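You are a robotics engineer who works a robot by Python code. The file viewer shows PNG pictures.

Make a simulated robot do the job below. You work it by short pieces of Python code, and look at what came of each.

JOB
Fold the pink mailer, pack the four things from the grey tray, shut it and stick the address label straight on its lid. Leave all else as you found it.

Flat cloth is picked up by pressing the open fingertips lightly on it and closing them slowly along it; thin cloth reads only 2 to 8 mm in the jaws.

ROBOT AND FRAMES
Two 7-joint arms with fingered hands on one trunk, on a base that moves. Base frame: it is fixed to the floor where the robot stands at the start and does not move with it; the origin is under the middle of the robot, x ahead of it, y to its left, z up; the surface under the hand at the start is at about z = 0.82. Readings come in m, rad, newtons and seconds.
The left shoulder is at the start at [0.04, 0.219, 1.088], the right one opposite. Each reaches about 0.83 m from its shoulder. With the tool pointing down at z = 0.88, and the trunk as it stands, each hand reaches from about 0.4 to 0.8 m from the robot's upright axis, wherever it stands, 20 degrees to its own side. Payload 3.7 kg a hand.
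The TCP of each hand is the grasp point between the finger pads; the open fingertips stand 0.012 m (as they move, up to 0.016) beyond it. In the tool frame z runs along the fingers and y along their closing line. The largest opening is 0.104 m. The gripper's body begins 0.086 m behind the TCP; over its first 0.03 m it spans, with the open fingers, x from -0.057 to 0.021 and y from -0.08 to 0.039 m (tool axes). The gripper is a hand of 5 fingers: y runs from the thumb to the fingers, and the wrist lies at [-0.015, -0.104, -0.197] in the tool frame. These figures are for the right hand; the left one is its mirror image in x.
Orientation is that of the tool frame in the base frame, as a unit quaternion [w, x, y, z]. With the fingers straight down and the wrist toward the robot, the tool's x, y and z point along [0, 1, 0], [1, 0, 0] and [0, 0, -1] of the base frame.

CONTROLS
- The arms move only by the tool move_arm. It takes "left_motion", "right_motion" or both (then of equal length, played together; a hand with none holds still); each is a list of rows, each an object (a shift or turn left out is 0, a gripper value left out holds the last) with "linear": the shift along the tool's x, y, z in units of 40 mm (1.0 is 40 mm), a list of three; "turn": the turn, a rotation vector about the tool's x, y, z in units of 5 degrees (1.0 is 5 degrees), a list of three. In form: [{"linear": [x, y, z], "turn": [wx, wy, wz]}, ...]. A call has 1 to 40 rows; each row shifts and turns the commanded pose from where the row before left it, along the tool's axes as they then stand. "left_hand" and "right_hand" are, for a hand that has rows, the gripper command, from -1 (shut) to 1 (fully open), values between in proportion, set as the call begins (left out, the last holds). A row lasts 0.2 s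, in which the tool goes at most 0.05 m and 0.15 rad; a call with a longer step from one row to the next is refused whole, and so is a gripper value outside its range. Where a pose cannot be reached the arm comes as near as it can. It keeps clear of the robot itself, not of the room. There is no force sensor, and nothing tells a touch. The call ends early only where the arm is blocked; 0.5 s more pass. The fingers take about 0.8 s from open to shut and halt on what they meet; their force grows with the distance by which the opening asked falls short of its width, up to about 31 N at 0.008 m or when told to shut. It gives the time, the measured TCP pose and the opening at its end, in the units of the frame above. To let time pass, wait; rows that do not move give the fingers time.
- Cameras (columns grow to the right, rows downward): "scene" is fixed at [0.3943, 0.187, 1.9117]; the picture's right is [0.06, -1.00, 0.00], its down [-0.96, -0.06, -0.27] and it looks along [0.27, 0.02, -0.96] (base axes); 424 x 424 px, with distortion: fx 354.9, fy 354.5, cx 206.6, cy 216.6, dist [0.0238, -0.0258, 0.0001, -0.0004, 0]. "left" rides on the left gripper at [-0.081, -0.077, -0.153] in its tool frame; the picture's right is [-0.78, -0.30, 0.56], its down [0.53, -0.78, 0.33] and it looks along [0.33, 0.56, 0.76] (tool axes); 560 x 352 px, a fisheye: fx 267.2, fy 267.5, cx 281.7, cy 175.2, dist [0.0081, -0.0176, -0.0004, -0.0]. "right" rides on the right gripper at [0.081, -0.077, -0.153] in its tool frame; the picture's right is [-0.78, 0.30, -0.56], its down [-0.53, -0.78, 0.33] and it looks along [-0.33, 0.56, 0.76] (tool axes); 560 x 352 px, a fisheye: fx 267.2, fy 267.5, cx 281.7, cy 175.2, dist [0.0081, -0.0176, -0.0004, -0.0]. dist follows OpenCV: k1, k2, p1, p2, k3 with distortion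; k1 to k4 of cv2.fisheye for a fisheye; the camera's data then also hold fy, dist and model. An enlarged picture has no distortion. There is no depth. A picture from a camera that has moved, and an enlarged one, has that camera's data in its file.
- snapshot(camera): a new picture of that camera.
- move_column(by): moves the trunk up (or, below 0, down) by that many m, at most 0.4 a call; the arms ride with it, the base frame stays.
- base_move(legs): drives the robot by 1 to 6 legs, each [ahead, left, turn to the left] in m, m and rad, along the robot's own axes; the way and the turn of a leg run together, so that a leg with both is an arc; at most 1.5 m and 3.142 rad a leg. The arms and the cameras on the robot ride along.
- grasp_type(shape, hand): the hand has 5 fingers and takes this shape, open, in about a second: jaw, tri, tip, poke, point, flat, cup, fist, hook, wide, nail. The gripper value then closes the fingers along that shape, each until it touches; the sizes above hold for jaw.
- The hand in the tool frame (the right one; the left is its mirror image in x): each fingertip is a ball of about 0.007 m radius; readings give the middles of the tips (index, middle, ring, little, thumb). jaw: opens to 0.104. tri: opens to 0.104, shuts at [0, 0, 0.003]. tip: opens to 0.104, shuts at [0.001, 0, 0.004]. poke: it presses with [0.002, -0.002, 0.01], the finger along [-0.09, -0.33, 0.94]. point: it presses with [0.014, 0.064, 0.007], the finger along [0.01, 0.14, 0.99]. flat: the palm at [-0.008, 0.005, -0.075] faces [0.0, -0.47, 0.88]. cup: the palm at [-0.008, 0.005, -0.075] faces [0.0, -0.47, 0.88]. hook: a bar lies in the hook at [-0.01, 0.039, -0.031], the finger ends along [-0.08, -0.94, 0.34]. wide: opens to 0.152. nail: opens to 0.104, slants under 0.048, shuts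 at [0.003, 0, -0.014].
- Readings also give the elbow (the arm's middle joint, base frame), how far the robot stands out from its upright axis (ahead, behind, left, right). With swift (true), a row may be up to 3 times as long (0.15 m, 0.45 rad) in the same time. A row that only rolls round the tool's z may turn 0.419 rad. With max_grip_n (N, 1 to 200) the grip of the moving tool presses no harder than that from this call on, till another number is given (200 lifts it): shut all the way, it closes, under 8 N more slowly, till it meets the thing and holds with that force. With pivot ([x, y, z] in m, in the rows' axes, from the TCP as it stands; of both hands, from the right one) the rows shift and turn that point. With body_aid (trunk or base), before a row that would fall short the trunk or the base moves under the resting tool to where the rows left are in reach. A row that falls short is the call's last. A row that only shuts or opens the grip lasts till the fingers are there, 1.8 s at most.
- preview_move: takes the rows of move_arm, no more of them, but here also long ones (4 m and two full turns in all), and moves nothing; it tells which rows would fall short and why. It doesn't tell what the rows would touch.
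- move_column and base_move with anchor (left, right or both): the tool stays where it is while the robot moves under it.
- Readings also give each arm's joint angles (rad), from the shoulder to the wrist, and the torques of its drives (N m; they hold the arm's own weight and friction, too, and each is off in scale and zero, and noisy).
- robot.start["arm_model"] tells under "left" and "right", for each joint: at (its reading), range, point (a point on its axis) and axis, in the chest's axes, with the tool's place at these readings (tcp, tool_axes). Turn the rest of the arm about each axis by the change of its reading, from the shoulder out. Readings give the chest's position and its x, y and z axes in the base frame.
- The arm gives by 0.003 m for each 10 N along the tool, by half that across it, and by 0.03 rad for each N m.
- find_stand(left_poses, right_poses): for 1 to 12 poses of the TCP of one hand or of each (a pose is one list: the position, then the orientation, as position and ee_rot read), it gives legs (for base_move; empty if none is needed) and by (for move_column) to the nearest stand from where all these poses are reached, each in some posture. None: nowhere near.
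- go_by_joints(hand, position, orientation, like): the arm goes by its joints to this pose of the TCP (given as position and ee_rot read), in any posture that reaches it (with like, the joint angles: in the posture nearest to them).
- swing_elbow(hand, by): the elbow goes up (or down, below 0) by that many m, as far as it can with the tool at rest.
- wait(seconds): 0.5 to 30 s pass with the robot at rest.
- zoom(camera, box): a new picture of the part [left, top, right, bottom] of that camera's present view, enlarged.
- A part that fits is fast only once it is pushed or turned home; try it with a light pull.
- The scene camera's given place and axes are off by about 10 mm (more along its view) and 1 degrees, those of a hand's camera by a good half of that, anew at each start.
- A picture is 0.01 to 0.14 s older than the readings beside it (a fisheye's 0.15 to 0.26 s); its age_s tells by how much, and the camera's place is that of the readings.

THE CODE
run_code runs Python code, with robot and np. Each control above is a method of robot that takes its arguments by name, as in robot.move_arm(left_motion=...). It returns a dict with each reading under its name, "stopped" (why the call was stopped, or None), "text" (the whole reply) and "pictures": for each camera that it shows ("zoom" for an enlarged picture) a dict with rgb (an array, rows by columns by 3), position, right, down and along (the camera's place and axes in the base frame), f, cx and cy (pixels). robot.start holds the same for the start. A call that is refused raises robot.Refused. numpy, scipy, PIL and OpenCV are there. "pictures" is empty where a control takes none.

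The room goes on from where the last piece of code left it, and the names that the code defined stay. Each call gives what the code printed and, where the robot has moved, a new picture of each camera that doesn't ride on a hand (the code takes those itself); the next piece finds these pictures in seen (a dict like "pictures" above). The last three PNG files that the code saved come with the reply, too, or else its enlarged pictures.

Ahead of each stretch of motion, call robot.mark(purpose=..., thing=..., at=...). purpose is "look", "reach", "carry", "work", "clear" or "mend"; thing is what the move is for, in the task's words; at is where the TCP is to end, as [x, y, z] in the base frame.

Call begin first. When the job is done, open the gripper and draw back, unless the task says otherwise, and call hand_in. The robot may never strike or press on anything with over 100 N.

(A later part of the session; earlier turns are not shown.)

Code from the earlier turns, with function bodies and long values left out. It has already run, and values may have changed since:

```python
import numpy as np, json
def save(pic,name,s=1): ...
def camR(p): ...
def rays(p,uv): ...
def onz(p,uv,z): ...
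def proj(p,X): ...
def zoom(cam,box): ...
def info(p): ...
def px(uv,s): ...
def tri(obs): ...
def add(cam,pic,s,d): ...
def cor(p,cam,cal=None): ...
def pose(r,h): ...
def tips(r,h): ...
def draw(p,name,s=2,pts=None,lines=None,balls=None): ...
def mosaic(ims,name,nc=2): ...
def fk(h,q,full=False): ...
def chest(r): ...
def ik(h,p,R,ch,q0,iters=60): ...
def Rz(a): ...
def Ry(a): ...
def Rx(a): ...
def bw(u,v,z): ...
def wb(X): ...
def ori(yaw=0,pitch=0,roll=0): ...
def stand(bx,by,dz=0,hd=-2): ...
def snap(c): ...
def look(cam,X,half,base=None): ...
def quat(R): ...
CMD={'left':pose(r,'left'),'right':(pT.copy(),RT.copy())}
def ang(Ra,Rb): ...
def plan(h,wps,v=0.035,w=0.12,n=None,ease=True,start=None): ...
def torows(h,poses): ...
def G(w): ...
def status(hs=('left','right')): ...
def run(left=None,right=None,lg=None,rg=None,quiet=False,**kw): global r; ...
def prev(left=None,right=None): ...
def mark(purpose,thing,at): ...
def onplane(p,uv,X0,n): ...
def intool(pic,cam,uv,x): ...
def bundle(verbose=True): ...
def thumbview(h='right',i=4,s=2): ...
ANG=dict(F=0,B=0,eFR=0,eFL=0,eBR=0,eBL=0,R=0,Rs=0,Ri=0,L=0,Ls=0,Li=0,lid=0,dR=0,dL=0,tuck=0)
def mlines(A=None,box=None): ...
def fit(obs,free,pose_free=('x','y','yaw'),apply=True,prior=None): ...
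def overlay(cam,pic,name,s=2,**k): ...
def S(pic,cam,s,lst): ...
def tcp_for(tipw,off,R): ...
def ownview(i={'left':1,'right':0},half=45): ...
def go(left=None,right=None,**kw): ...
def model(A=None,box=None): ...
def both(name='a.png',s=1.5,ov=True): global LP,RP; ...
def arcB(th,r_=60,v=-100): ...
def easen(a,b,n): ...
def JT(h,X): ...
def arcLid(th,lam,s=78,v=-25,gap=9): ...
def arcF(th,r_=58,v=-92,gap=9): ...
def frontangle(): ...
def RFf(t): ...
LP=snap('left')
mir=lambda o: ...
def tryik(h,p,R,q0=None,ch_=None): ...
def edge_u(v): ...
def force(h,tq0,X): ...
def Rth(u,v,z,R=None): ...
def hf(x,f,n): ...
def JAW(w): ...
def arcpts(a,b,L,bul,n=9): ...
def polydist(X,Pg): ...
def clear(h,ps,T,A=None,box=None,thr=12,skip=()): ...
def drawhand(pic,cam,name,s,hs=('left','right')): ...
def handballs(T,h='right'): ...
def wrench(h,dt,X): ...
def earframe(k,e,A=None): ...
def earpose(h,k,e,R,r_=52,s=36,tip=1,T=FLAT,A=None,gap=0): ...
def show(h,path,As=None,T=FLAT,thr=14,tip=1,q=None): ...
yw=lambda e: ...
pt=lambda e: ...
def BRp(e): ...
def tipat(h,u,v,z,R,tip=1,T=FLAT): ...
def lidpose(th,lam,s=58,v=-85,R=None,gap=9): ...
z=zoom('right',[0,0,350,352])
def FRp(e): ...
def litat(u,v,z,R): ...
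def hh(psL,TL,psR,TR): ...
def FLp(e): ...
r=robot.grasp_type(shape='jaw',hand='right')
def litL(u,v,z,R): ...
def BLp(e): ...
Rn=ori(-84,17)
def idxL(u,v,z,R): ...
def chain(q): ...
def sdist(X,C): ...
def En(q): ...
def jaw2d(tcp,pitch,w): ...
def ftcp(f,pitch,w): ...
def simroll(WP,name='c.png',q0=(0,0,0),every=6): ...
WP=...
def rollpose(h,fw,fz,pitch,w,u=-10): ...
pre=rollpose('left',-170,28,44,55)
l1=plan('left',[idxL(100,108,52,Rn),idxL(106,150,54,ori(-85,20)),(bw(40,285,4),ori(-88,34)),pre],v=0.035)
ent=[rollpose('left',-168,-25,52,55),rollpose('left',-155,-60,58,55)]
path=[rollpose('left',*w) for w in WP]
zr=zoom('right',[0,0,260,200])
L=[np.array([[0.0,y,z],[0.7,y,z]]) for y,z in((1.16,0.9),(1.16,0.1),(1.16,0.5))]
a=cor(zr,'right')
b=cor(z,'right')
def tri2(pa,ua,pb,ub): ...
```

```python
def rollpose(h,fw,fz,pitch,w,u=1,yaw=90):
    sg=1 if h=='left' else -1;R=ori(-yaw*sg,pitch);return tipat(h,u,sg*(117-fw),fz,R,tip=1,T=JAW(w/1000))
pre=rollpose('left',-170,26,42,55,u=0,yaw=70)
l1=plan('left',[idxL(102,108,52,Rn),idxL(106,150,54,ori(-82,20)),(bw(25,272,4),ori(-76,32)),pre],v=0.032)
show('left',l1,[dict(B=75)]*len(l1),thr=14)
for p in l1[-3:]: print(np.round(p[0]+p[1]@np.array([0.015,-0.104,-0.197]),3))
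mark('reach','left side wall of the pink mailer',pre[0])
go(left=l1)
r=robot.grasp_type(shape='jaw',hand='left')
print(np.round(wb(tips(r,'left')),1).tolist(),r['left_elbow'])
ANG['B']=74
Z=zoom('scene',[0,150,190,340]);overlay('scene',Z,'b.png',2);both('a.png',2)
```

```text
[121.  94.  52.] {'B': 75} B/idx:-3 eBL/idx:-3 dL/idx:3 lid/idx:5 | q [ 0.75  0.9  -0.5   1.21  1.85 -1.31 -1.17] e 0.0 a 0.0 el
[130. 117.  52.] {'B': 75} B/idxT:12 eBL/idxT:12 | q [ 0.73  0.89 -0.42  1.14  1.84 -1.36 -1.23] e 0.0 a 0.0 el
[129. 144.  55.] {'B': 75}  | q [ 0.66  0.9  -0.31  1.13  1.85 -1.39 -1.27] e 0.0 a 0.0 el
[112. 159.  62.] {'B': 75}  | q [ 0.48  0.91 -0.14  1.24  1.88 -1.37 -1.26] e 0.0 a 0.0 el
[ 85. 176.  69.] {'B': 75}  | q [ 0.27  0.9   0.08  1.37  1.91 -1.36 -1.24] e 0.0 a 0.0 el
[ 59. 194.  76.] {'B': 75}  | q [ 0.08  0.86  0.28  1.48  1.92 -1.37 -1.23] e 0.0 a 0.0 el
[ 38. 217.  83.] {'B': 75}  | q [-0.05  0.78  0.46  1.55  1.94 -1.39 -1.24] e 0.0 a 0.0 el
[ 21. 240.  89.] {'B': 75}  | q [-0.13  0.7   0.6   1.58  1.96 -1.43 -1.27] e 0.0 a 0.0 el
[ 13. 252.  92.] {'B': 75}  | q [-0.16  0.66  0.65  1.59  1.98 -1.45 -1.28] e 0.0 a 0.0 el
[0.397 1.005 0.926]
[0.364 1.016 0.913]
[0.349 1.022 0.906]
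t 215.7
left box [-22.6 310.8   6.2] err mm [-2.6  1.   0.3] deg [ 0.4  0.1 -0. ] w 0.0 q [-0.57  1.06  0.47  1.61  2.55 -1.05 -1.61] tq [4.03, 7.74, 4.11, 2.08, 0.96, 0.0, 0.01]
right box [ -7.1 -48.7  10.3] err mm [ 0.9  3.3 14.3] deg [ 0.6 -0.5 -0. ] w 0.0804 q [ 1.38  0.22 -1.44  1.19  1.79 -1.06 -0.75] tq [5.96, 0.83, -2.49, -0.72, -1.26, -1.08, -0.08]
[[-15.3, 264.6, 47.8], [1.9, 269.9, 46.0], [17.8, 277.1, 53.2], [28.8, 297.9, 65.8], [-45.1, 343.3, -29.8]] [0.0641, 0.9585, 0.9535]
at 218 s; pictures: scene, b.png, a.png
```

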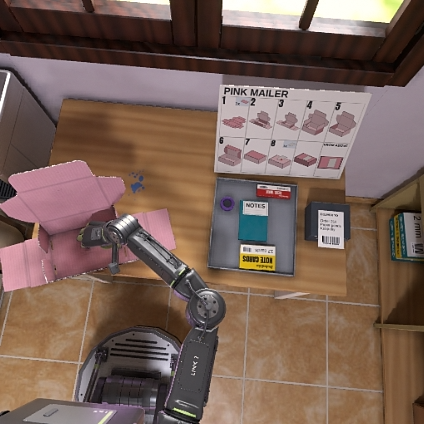

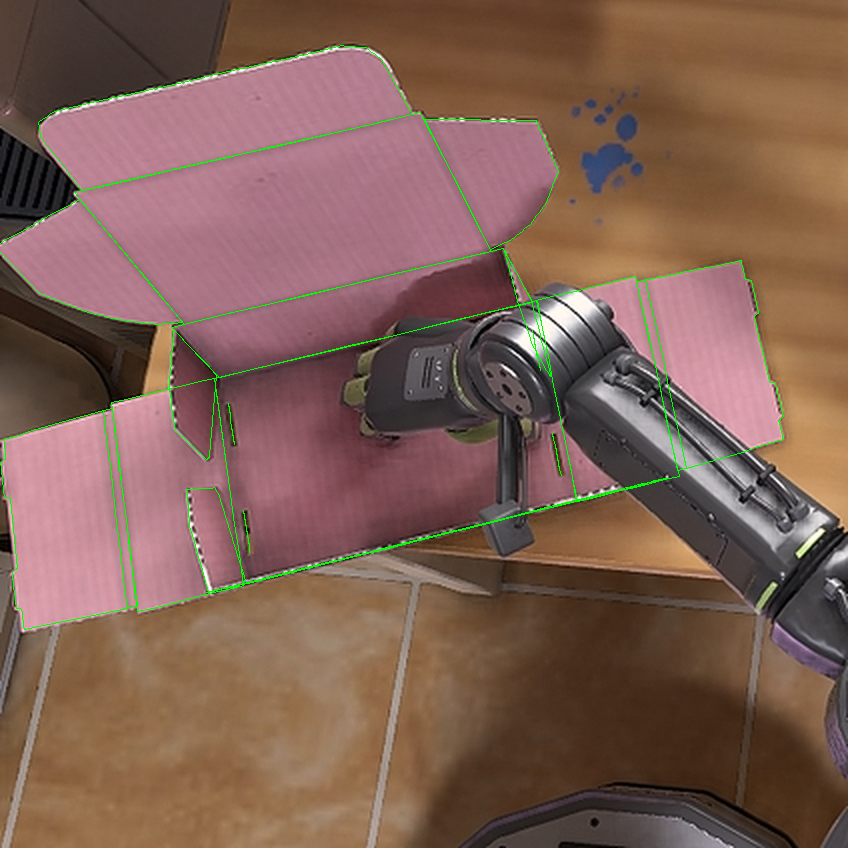

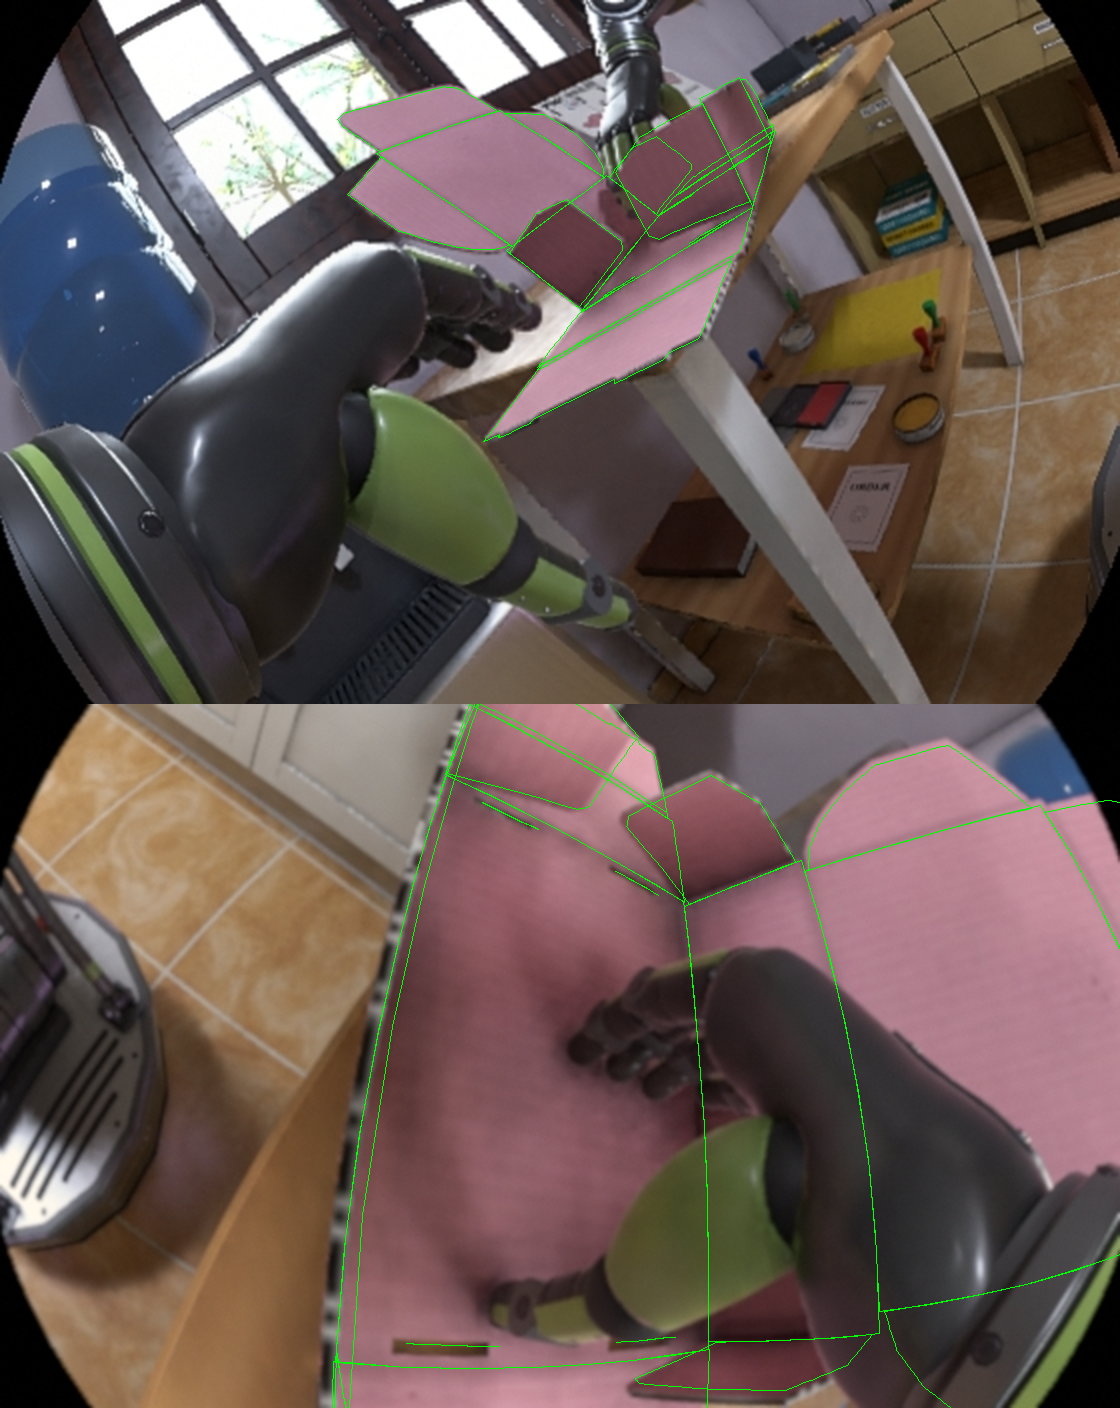

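```python
W=55
ent=[rollpose('left',-175,10,45,W,0,70),rollpose('left',-173,-40,51,W,0,70),rollpose('left',-152,-66,55,W,0,70),rollpose('left',-128,-56,57,W,0,71)]
path=[rollpose('left',-120,8,58,W,0,76),rollpose('left',-100,68,57,W,0,83),rollpose('left',-60,99,55,W,1,89),rollpose('left',-22,109,50,W),rollpose('left',10,107,45,W)]
lp=[CMD['left']]+plan('left',ent,v=0.028)[:-1]
show('left',lp,T=JAW(0.055),thr=12)
lp+=plan('left',path,v=0.024,start=lp[-1])
print(len(lp),[np.round(p[0]+p[1]@np.array([0.015,-0.104,-0.197]),3)[1] for p in lp[::3]])
mark('work','left side wall of the pink mailer',lp[-1][0])
go(left=lp,lg=G(0.055))
print(np.round(wb(tips(r,'left')),1).tolist(),r['left_elbow'])
ANG.update(L=82,Ls=24,Li=24,eFL=87,eBL=87)
Z=zoom('scene',[0,180,150,330]);overlay('scene',Z,'b.png',2);both('a.png',2)
```

```text
[ -0. 287.  26.] {}  | q [-0.22  0.72  0.61  1.59  2.05 -1.37 -1.31] e 0.0 a 0.0 el
[  0. 291.  14.] {}  | q [-0.16  0.64  0.65  1.53  2.   -1.46 -1.34] e 0.0 a 0.0 el
[ -0. 292. -12.] {}  | q [-0.13  0.59  0.64  1.43  2.01 -1.5  -1.45] e 0.0 a 0.0 el
[ -0. 290. -36.] {}  | q [-0.09  0.55  0.63  1.32  2.02 -1.54 -1.56] e 0.0 a 0.0 el
[  0. 279. -60.] {}  | q [-0.06  0.5   0.6   1.23  2.02 -1.56 -1.65] e 0.0 a 0.0 el
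[ -0. 259. -64.] {}  | q [-0.04  0.45  0.59  1.23  2.02 -1.56 -1.68] e 0.0 a 0.0 el
20 [np.float64(1.022), np.float64(1.029), np.float64(1.0), np.float64(0.995), np.float64(0.99), np.float64(0.955), np.float64(0.898)]
t 223.4
left box [-11.5 134.2  84.9] err mm [-1.5 -0.  -0.5] deg [ 0.5  0.1 -0.4] w 0.0549 q [ 0.27  0.94 -0.1   1.69  2.25 -1.14 -1.21] tq [8.42, 5.64, 3.36, 2.7, 0.55, 0.45, -0.14]
right box [ -6.8 -48.5  10.2] err mm [ 1.2  3.5 14.2] deg [ 0.6 -0.5 -0. ] w 0.0804 q [ 1.38  0.22 -1.44  1.19  1.79 -1.06 -0.75] tq [5.47, 1.13, -2.35, -0.83, -1.2, -0.96, -0.11]
[[-18.1, 107.7, 105.1], [-1.4, 106.1, 106.8], [16.3, 109.2, 109.1], [31.1, 116.5, 120.0], [-10.8, 157.5, 57.5]] [0.1963, 0.926, 0.9088]
at 223 s; pictures: scene, b.png, a.png
```

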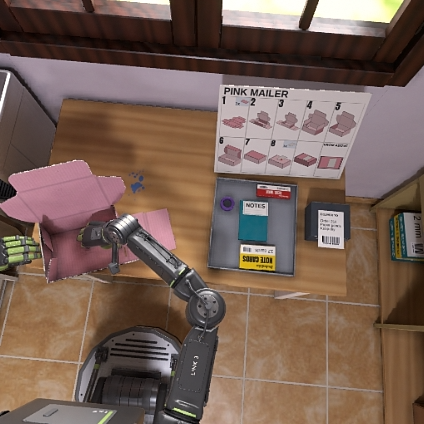

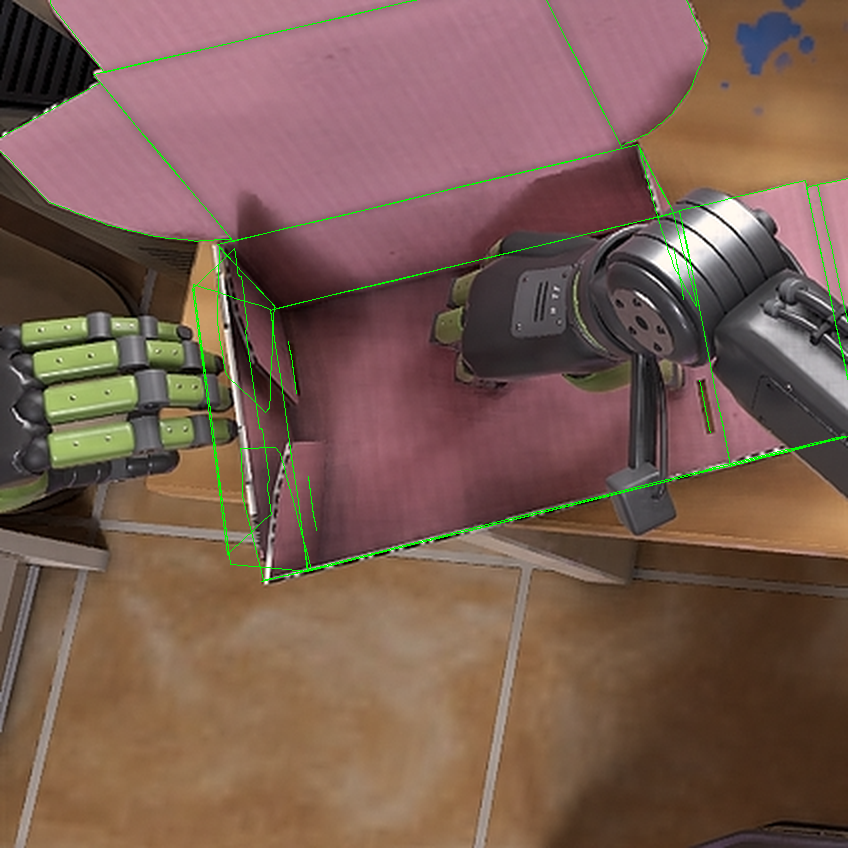

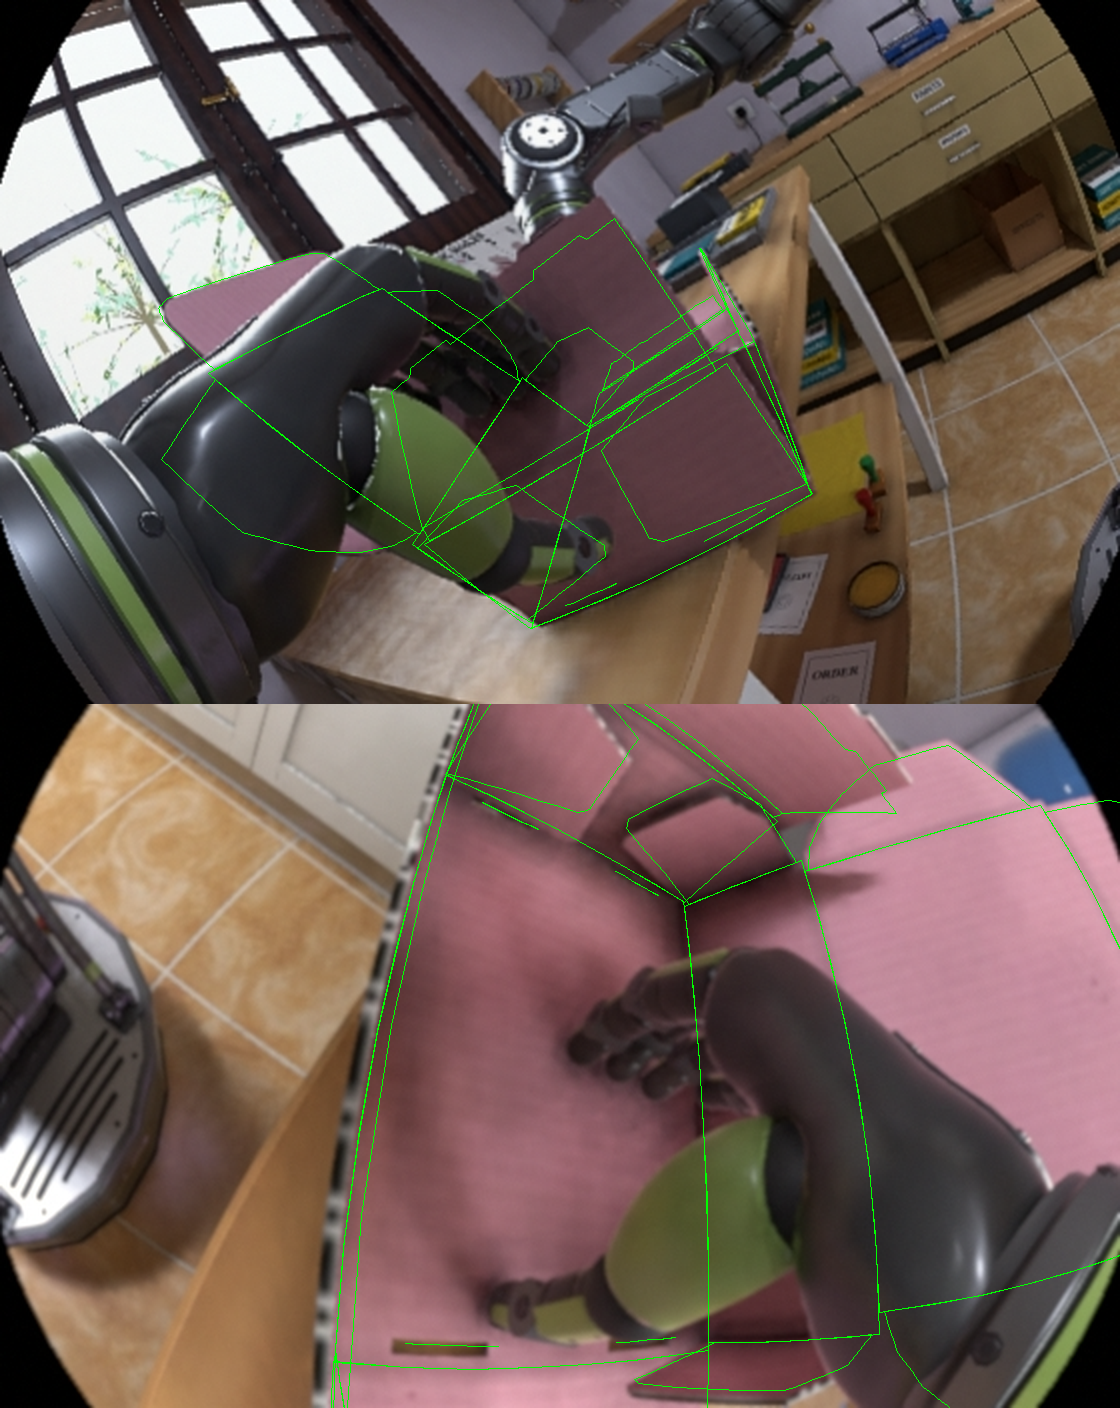

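```python
obs=S(LP,'left',2,[((604,198),'Li',1),((812,493),'L',0),((535,627),'L',3)])+S(RP,'right',2,[((910,79),'Li',10),((722,92),'eBL',3),((622,141),'eBL',2),((630,58),'eFL',3),((583,136),'eFL',2)])+S(Z,'scene',2,[((268,581),'F',2),((288,442),'eFL',3),((298,402),'eBL',2),((256,362),'eBL',3),((217,243),'B',2)])
ANG.update(L=95,Ls=8,Li=8)
fit(obs,['L','Ls','eBL','eFL','B','F'],pose_free=())
overlay('scene',Z,'b.png',2);both('a.png',1.5)
print(wrench('left',np.array(r['left_joint torques']),tips(r,'left')[1]))
```

```text
{'L': 86.5, 'Ls': 19.8, 'eBL': 100.6, 'eFL': 107.3, 'B': 74.0, 'F': 79.3} {'c': array([0.5781, 0.5577, 0.8233]), 'yaw': np.float64(17.663697526159506)} rms 2.33
[ 5.74 -0.94 20.2   4.26  0.06 -1.24]
at 223 s; pictures: b.png, a.png
```

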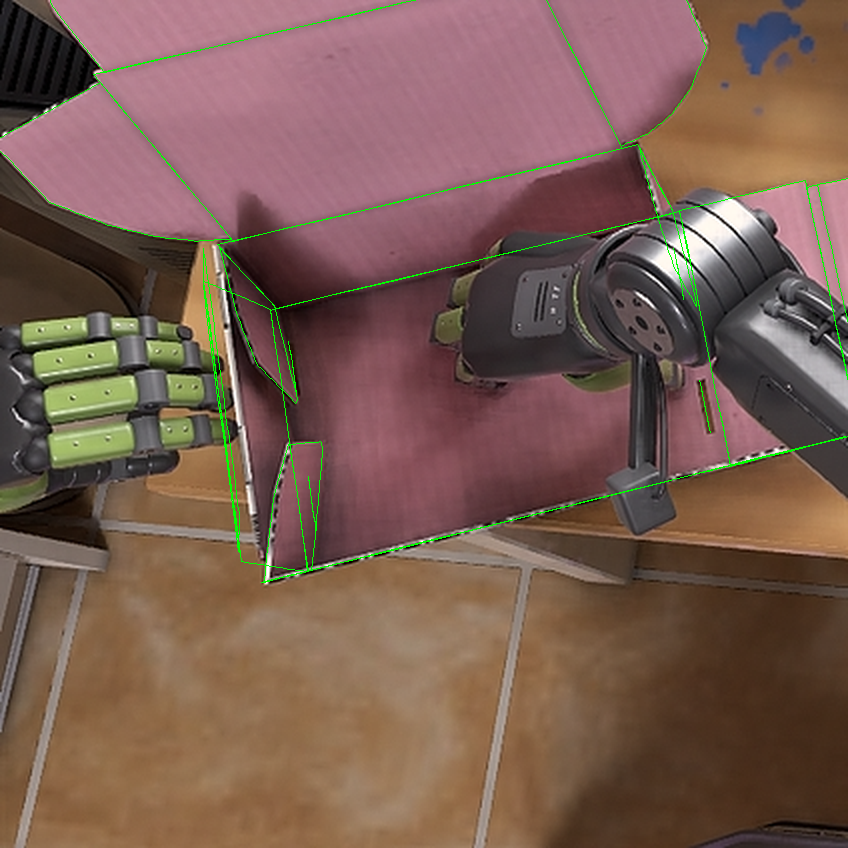

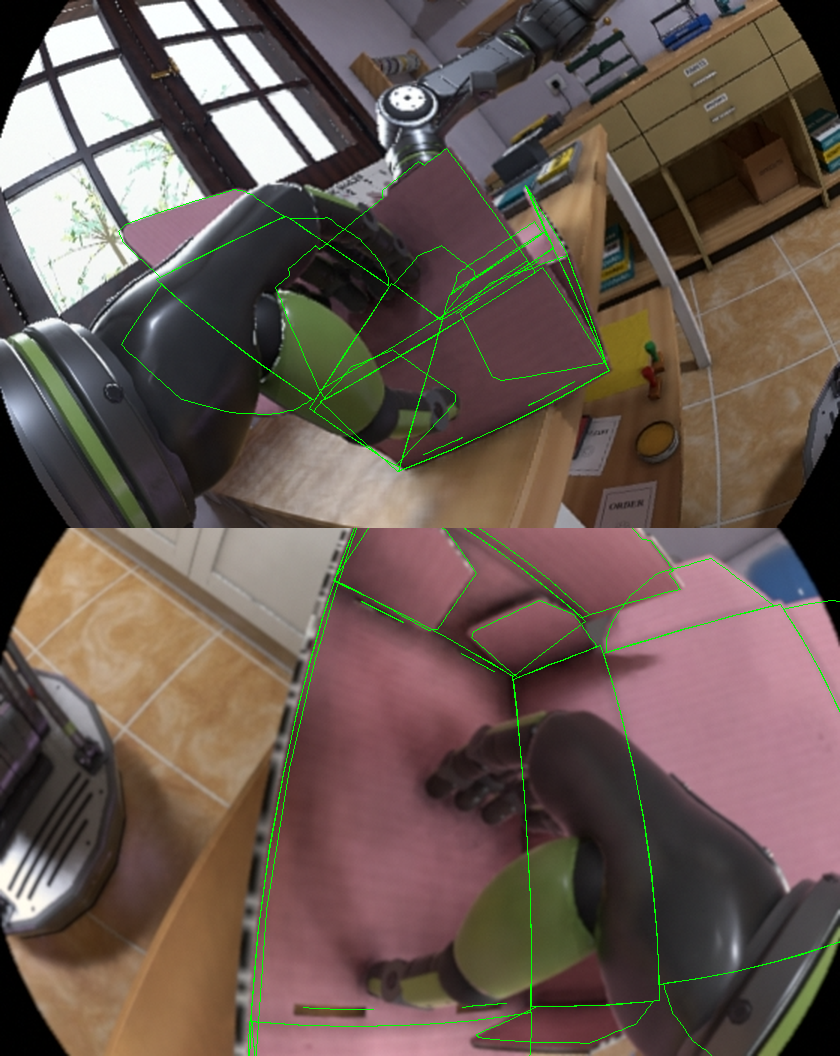

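```python
TQL=np.array(r['left_joint torques'])
lp=plan('left',[rollpose('left',36,98,38,W),rollpose('left',53,77,27,W)],v=0.012,w=0.07)
mark('work','left inner wall of the pink mailer',lp[-1][0])
go(left=lp)
print(np.round(wb(tips(r,'left')),1).tolist(),r['left_elbow'])
ANG.update(L=89,Ls=50,Li=50,eFL=100,eBL=98)
Z=zoom('scene',[0,180,150,330]);draw(Z,'b.png',2);both('a.png',2,ov=False)
zr=look('right',bw(0,105,50),75,RP);draw(zr,'c.png',1.5)
```

```text
t 225.1
left box [-10.8  97.8  75.5] err mm [-0.8  1.2 10.6] deg [-1.  -0.8 -0. ] w 0.0549 q [ 0.53  0.97 -0.37  1.78  1.94 -1.1  -0.9 ] tq [2.78, 2.75, -0.64, 1.33, -1.24, -0.25, -0.28]
right box [ -7.6 -49.3  10.1] err mm [ 0.4  2.7 14.1] deg [ 0.6 -0.7 -0.2] w 0.0804 q [ 1.38  0.22 -1.44  1.19  1.79 -1.06 -0.75] tq [6.31, -0.4, -2.37, -0.13, -0.84, -1.27, 0.03]
[[-17.3, 66.6, 87.4], [0.3, 69.1, 88.9], [17.1, 67.1, 92.0], [31.7, 71.2, 104.6], [-10.2, 127.8, 55.8]] [0.2345, 0.9273, 0.9377]
at 225 s; pictures: scene, b.png, a.png, c.png
```

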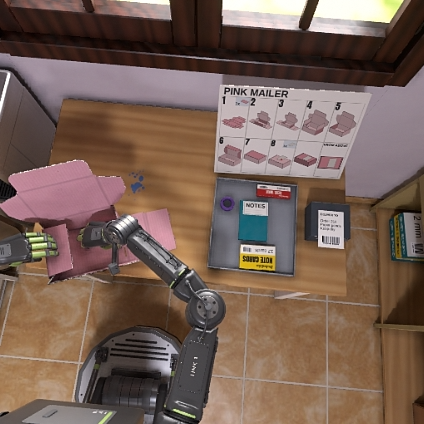

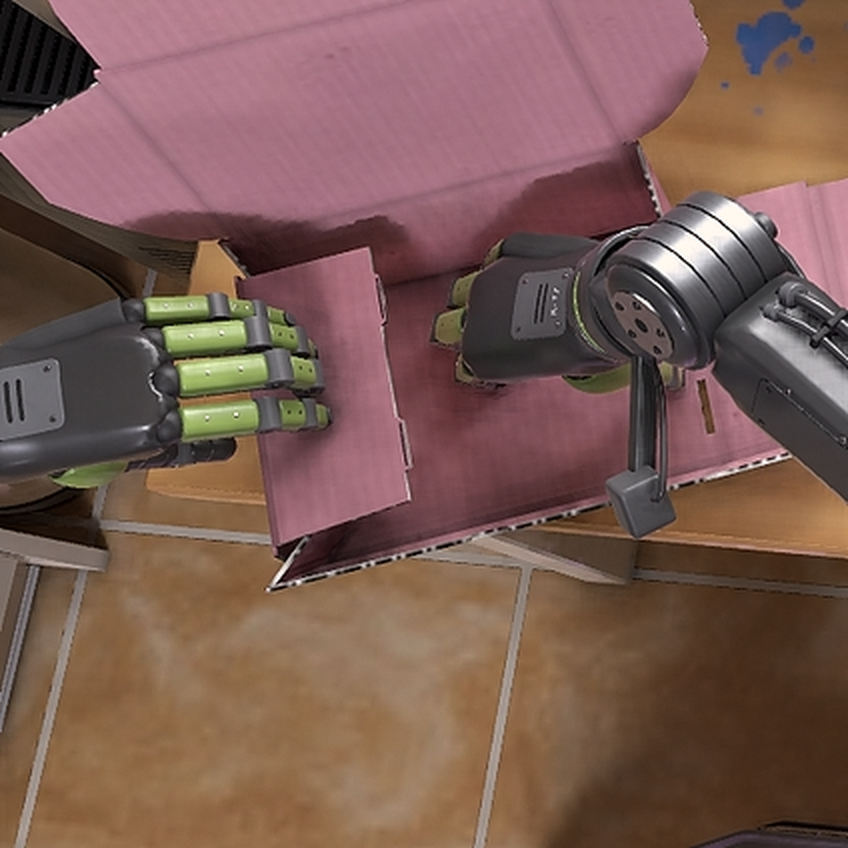

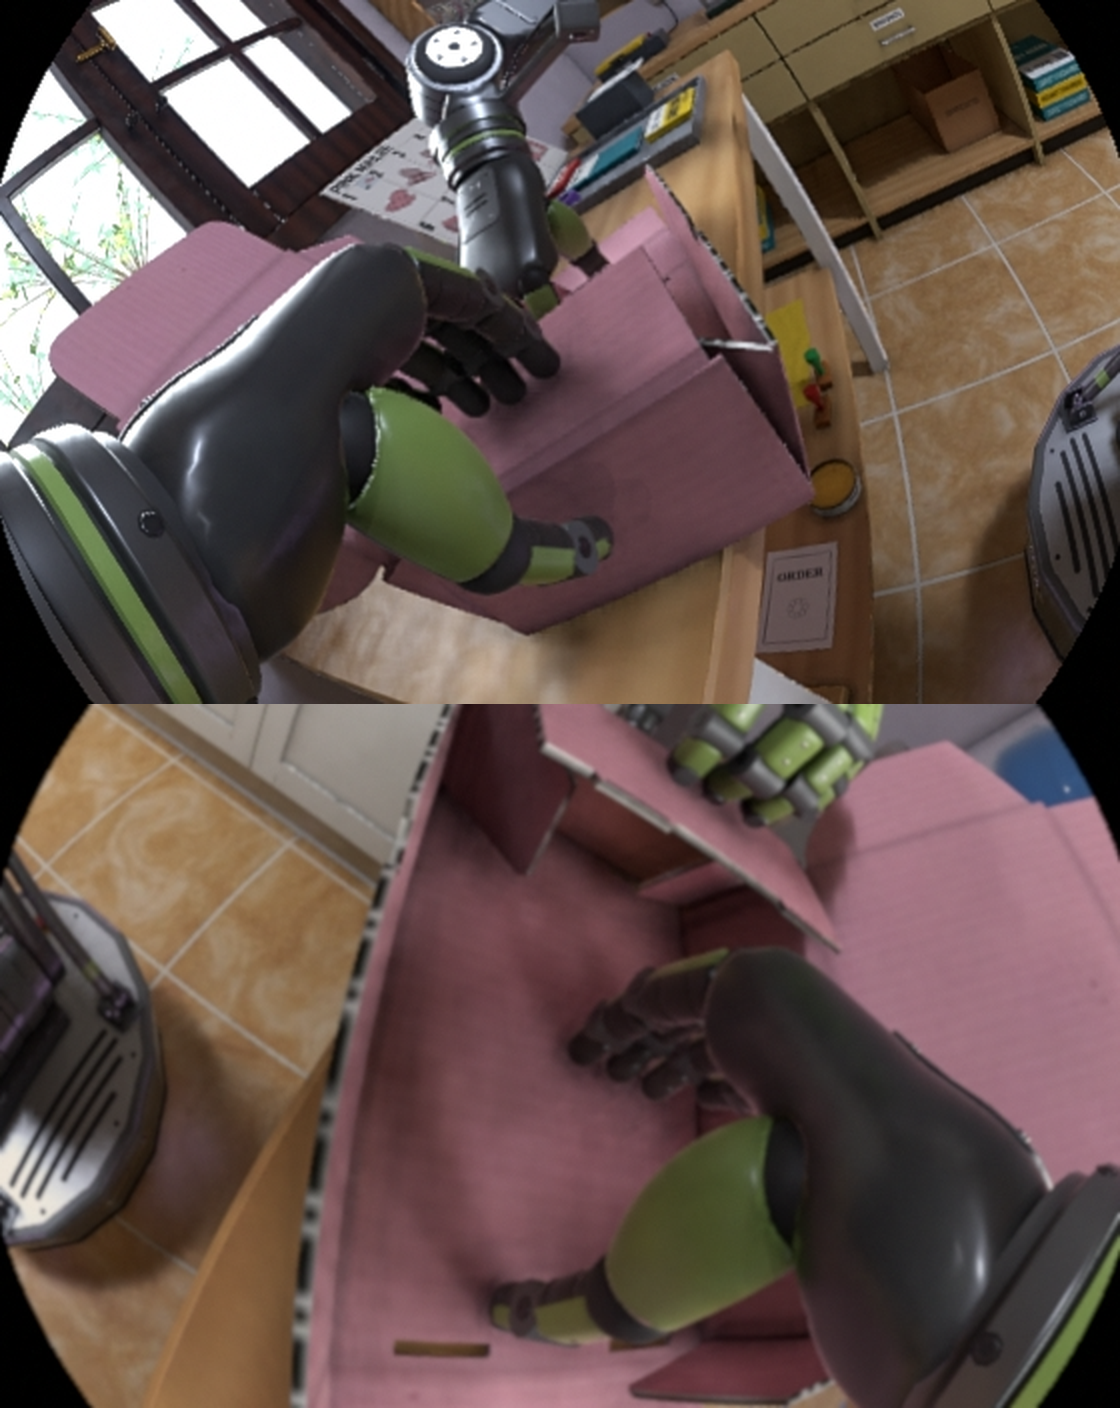

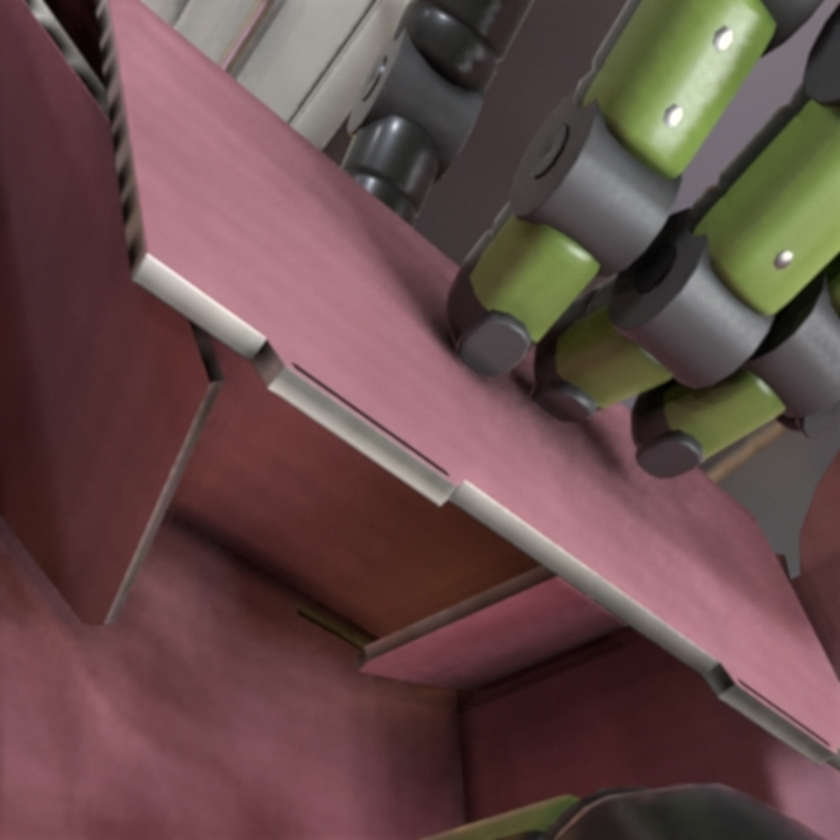

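```python
obs=S(LP,'left',2,[((643,244),'Li',1),((812,492),'L',0),((527,633),'L',3),((721,358),'L',1),((772,346),'F',2),((708,355),'Li',0)])+S(RP,'right',2,[((838,243),'Li',10),((545,44),'Li',1),((640,186),'eBL',2),((573,82),'eFL',3),((529,166),'eFL',2)])+S(Z,'scene',2,[((268,590),'F',2),((217,242),'B',2),((410,499),'Li',1),((369,247),'Li',10),((273,553),'L',1)])
fit(obs,['L','Ls','Li','eBL','eFL','B','F'],pose_free=('x','y','yaw'))
overlay('scene',Z,'b.png',2);both('a.png',2)
print(wrench('left',np.array(r['left_joint torques'])-TQL,tips(r,'left')[1]))
M=model();print({k:np.round(wb(M[k][[3,4]]),0).tolist() for k in('eFL','eBL')},np.round(wb(M['Ls'][:2]),1),np.round(wb(M['Li'][1]),1))
```

```text
{'L': 98.1, 'Ls': 88.7, 'Li': -20.3, 'eBL': 119.9, 'eFL': 139.9, 'B': 72.8, 'F': 76.4} {'c': array([0.5773, 0.5564, 0.8233]), 'yaw': np.float64(17.62802570247162)} rms 2.01
[  2.73  -7.84 -13.73  -0.16  -0.11  -0.03]
{'eFL': [[-44.0, 60.0, 64.0], [-63.0, 79.0, 72.0]], 'eBL': [[34.0, 79.0, 70.0], [58.0, 91.0, 76.0]]} [[-71.3 106.7  72.3]
 [-71.3 100.3  71.5]] [-68.3  31.7  88. ]
at 225 s; pictures: b.png, a.png
```

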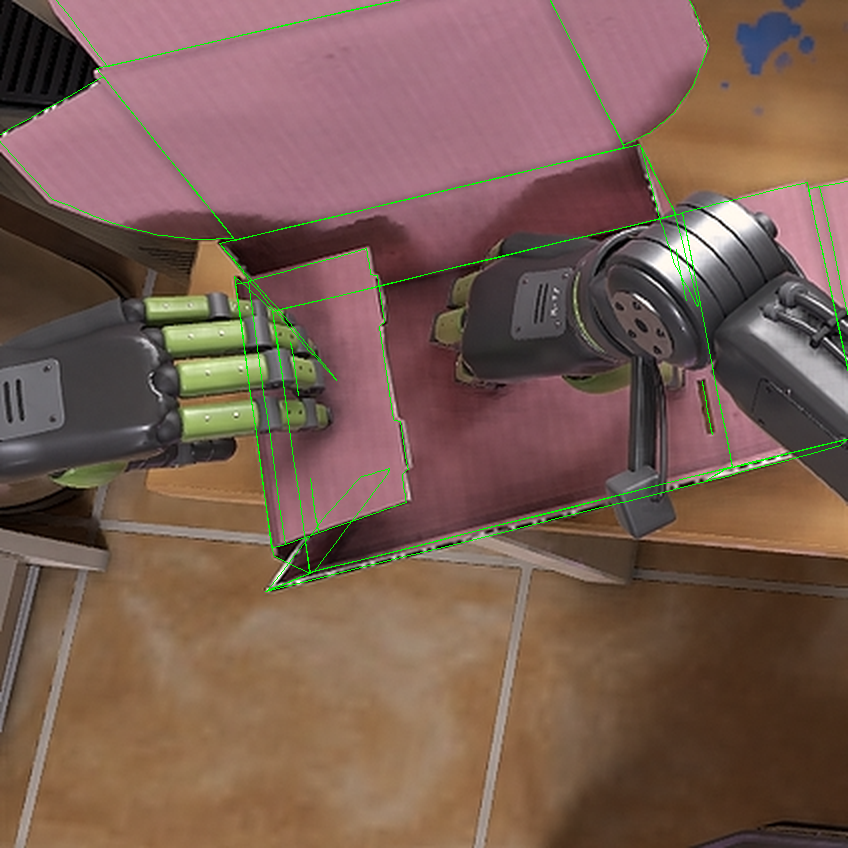

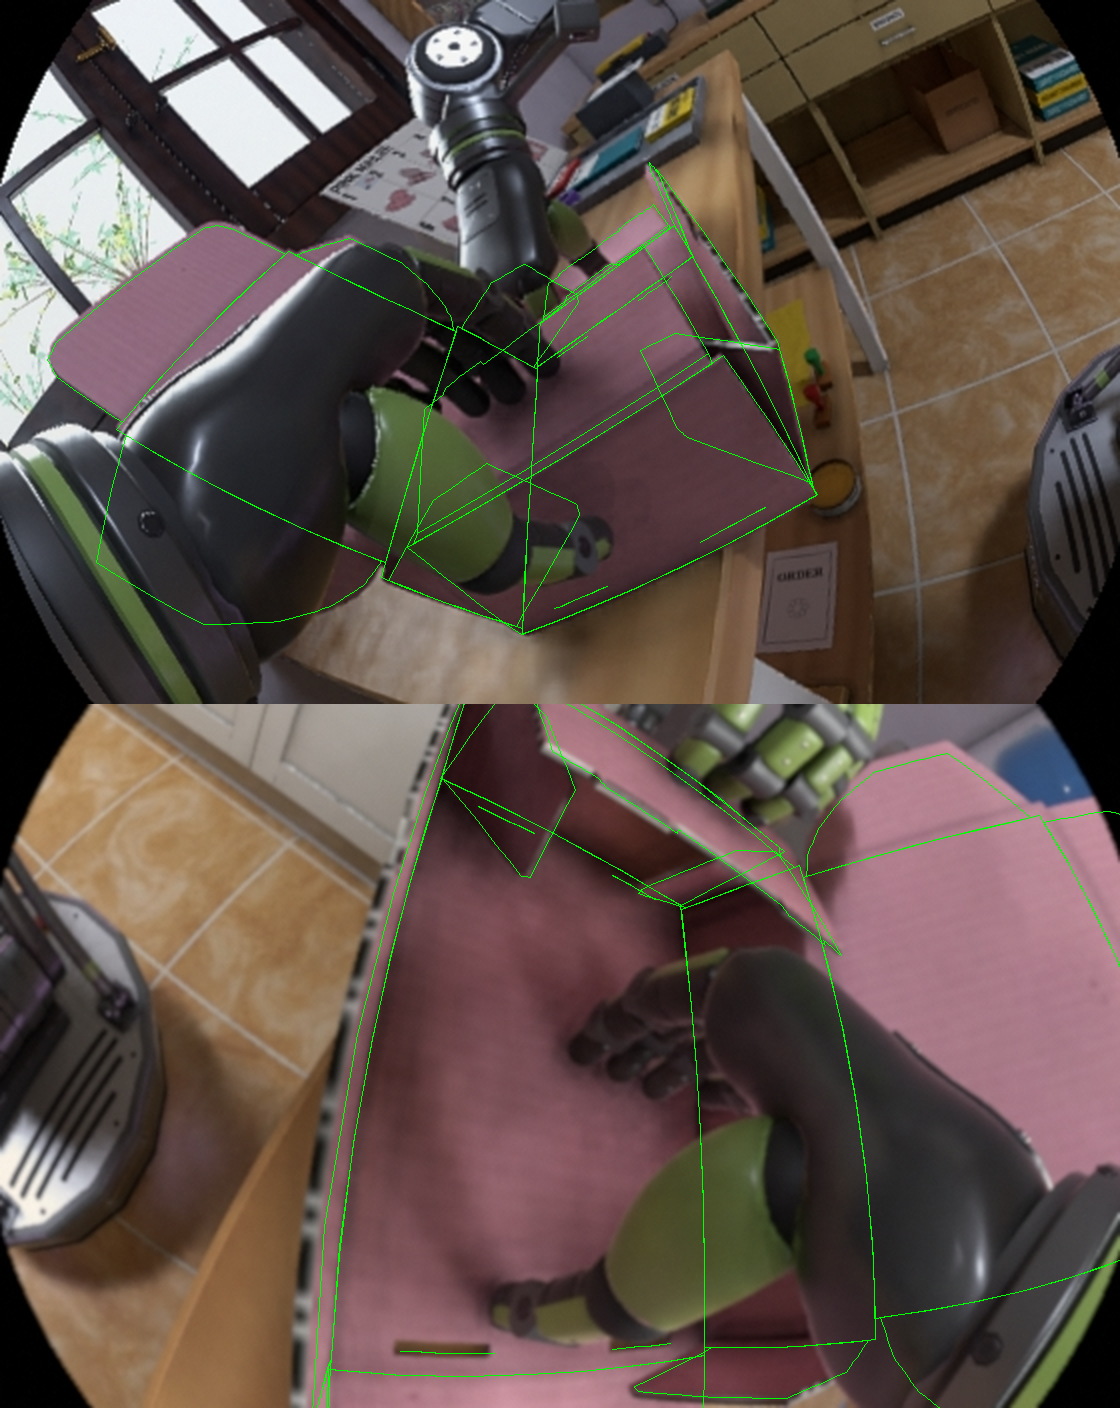

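```python
lp=plan('left',[rollpose('left',38,79,27,43)],n=6)
mark('work','left inner wall of the pink mailer',lp[-1][0])
go(left=lp,lg=G(0.043))
print(np.round(wb(tips(r,'left')),1).tolist());print(wrench('left',np.array(r['left_joint torques'])-TQL,tips(r,'left')[1]))
Z=zoom('scene',[0,180,150,330]);overlay('scene',Z,'b.png',2);both('a.png',2,ov=False)
zr=look('right',bw(0,105,50),75,RP);draw(zr,'c.png',1.5)
```

```text
t 226.8
left box [-10.5 103.6  76.9] err mm [-0.5 -2.6  7.3] deg [-0.7 -0.6  0.1] w 0.0435 q [ 0.52  0.99 -0.35  1.79  1.96 -1.11 -0.9 ] tq [4.34, 5.44, 0.86, 0.79, -1.23, -0.96, -0.13]
right box [ -6.3 -48.7  10.1] err mm [ 0.5  2.3 14.1] deg [ 0.6 -0.6 -0.1] w 0.0804 q [ 1.38  0.21 -1.44  1.19  1.78 -1.06 -0.75] tq [6.17, 0.51, -2.6, -0.84, -1.21, -1.12, -0.05]
[[-16.4, 76.0, 86.0], [0.5, 72.6, 87.6], [17.3, 76.3, 90.4], [32.3, 82.1, 103.2], [-10.7, 128.1, 61.4]]
[ 3.99 -1.24 -8.43  0.71  0.41 -0.73]
at 227 s; pictures: scene, b.png, a.png, c.png
```

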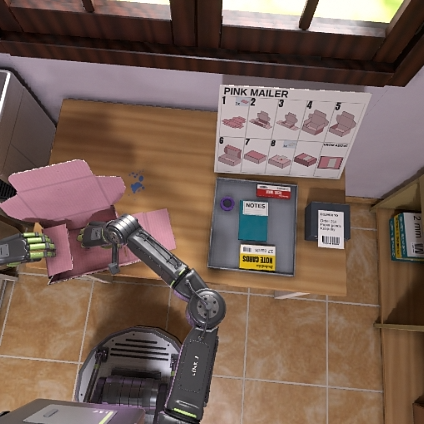

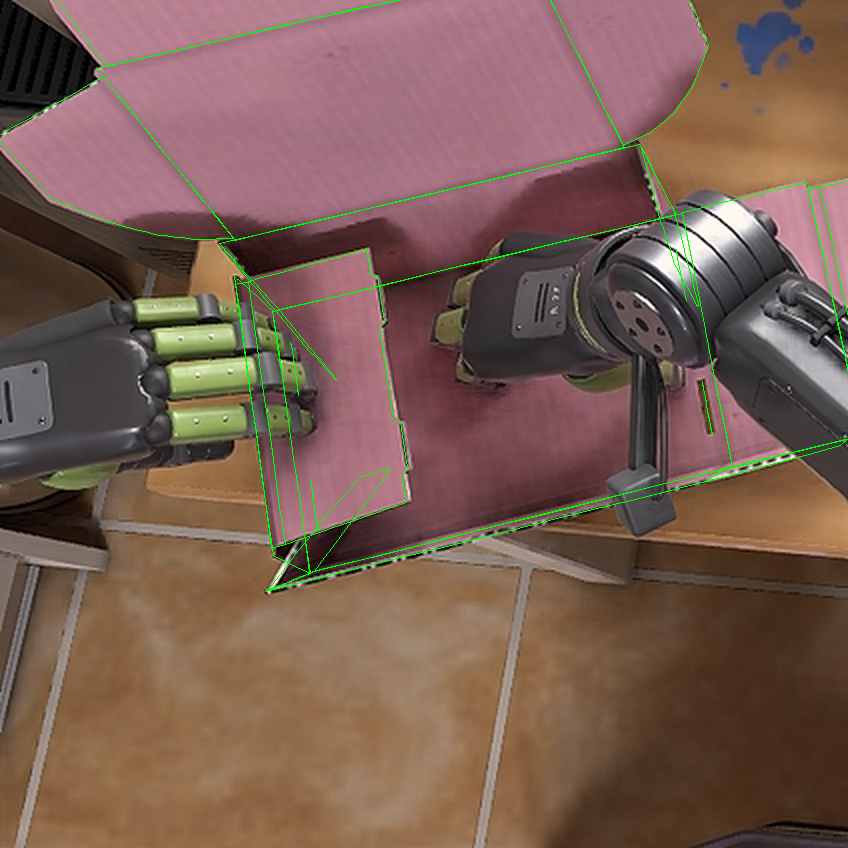

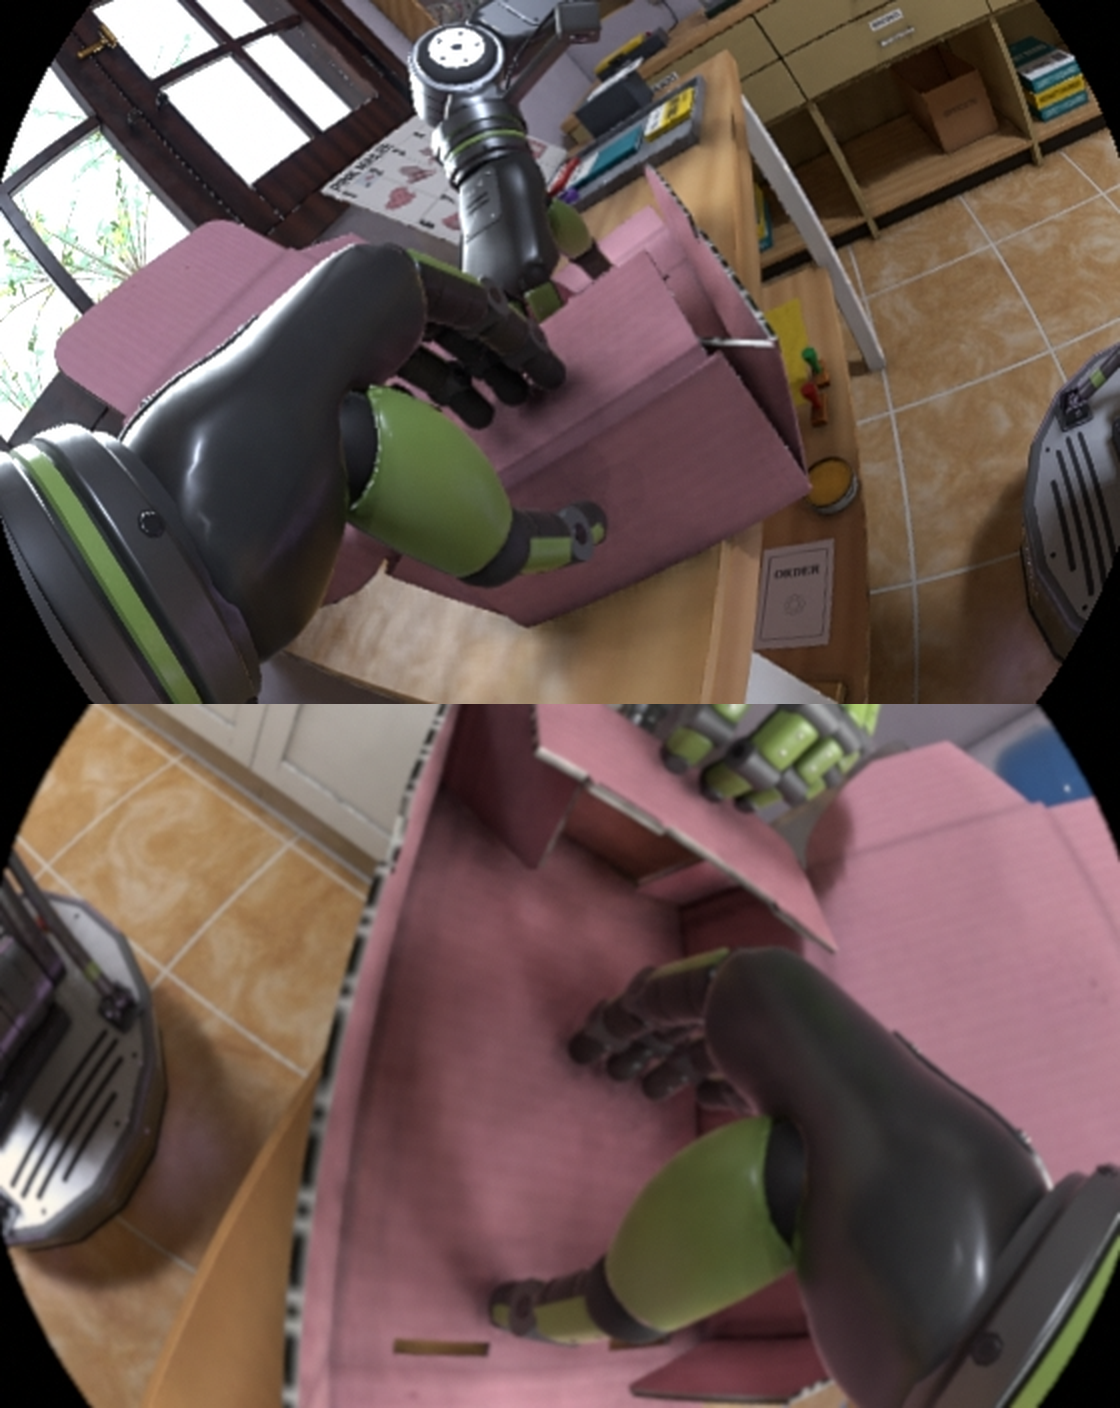

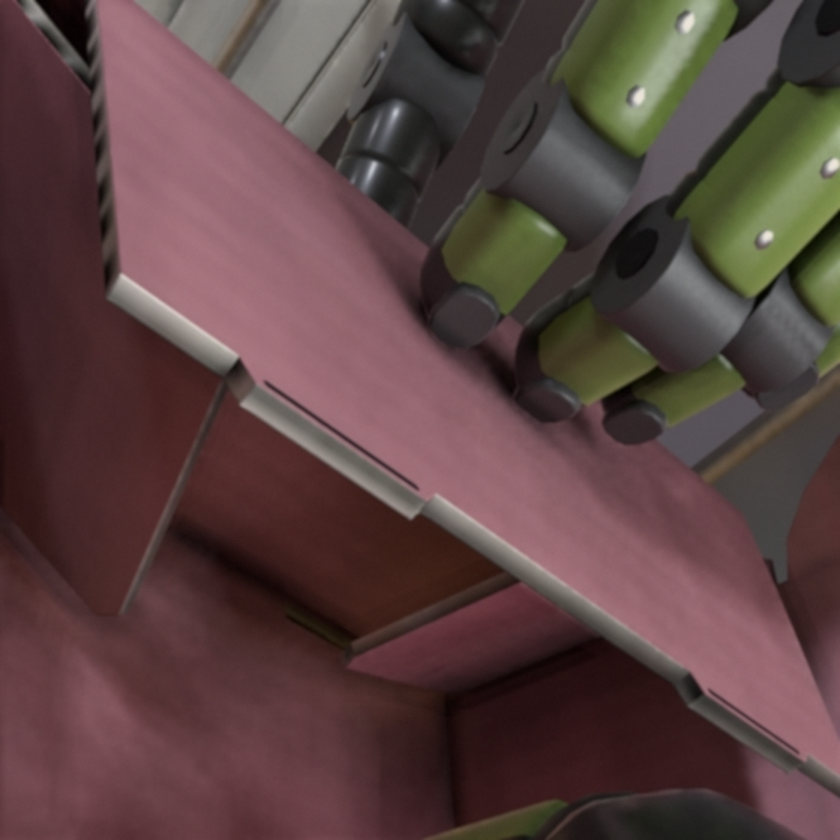

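```python
W=62
lp=plan('left',[rollpose('left',30,97,33,W),rollpose('left',2,112,42,W),rollpose('left',-20,124,48,W),rollpose('left',-16,133,50,W)],v=0.014,w=0.08)
mark('mend','left inner wall of the pink mailer',lp[-1][0])
go(left=lp,lg=G(0.062))
print(np.round(wb(tips(r,'left')),1).tolist())
ANG.update(L=72,Ls=30,Li=6,eFL=86,eBL=86,F=75,B=73)
Z=zoom('scene',[0,180,150,330]);overlay('scene',Z,'b.png',2);both('a.png',2)
```

```text
t 228.6
left box [-10.6 160.  104.9] err mm [-0.6 -0.5 -1.6] deg [ 0.4  0.1 -0.2] w 0.0624 q [ 0.2   0.95  0.01  1.67  2.36 -1.19 -1.25] tq [9.4, 6.62, 3.81, 1.99, 0.93, 0.39, -0.04]
right box [ -5.1 -48.4  10.3] err mm [ 1.7  2.6 14.3] deg [ 0.7 -0.5 -0. ] w 0.0804 q [ 1.38  0.22 -1.44  1.19  1.79 -1.06 -0.75] tq [5.66, 1.02, -2.69, -0.97, -1.38, -0.98, -0.12]
[[-15.7, 132.3, 131.4], [0.6, 131.6, 131.3], [17.2, 134.8, 133.6], [31.1, 143.1, 142.8], [-10.7, 182.9, 73.1]]
at 229 s; pictures: scene, b.png, a.png
```

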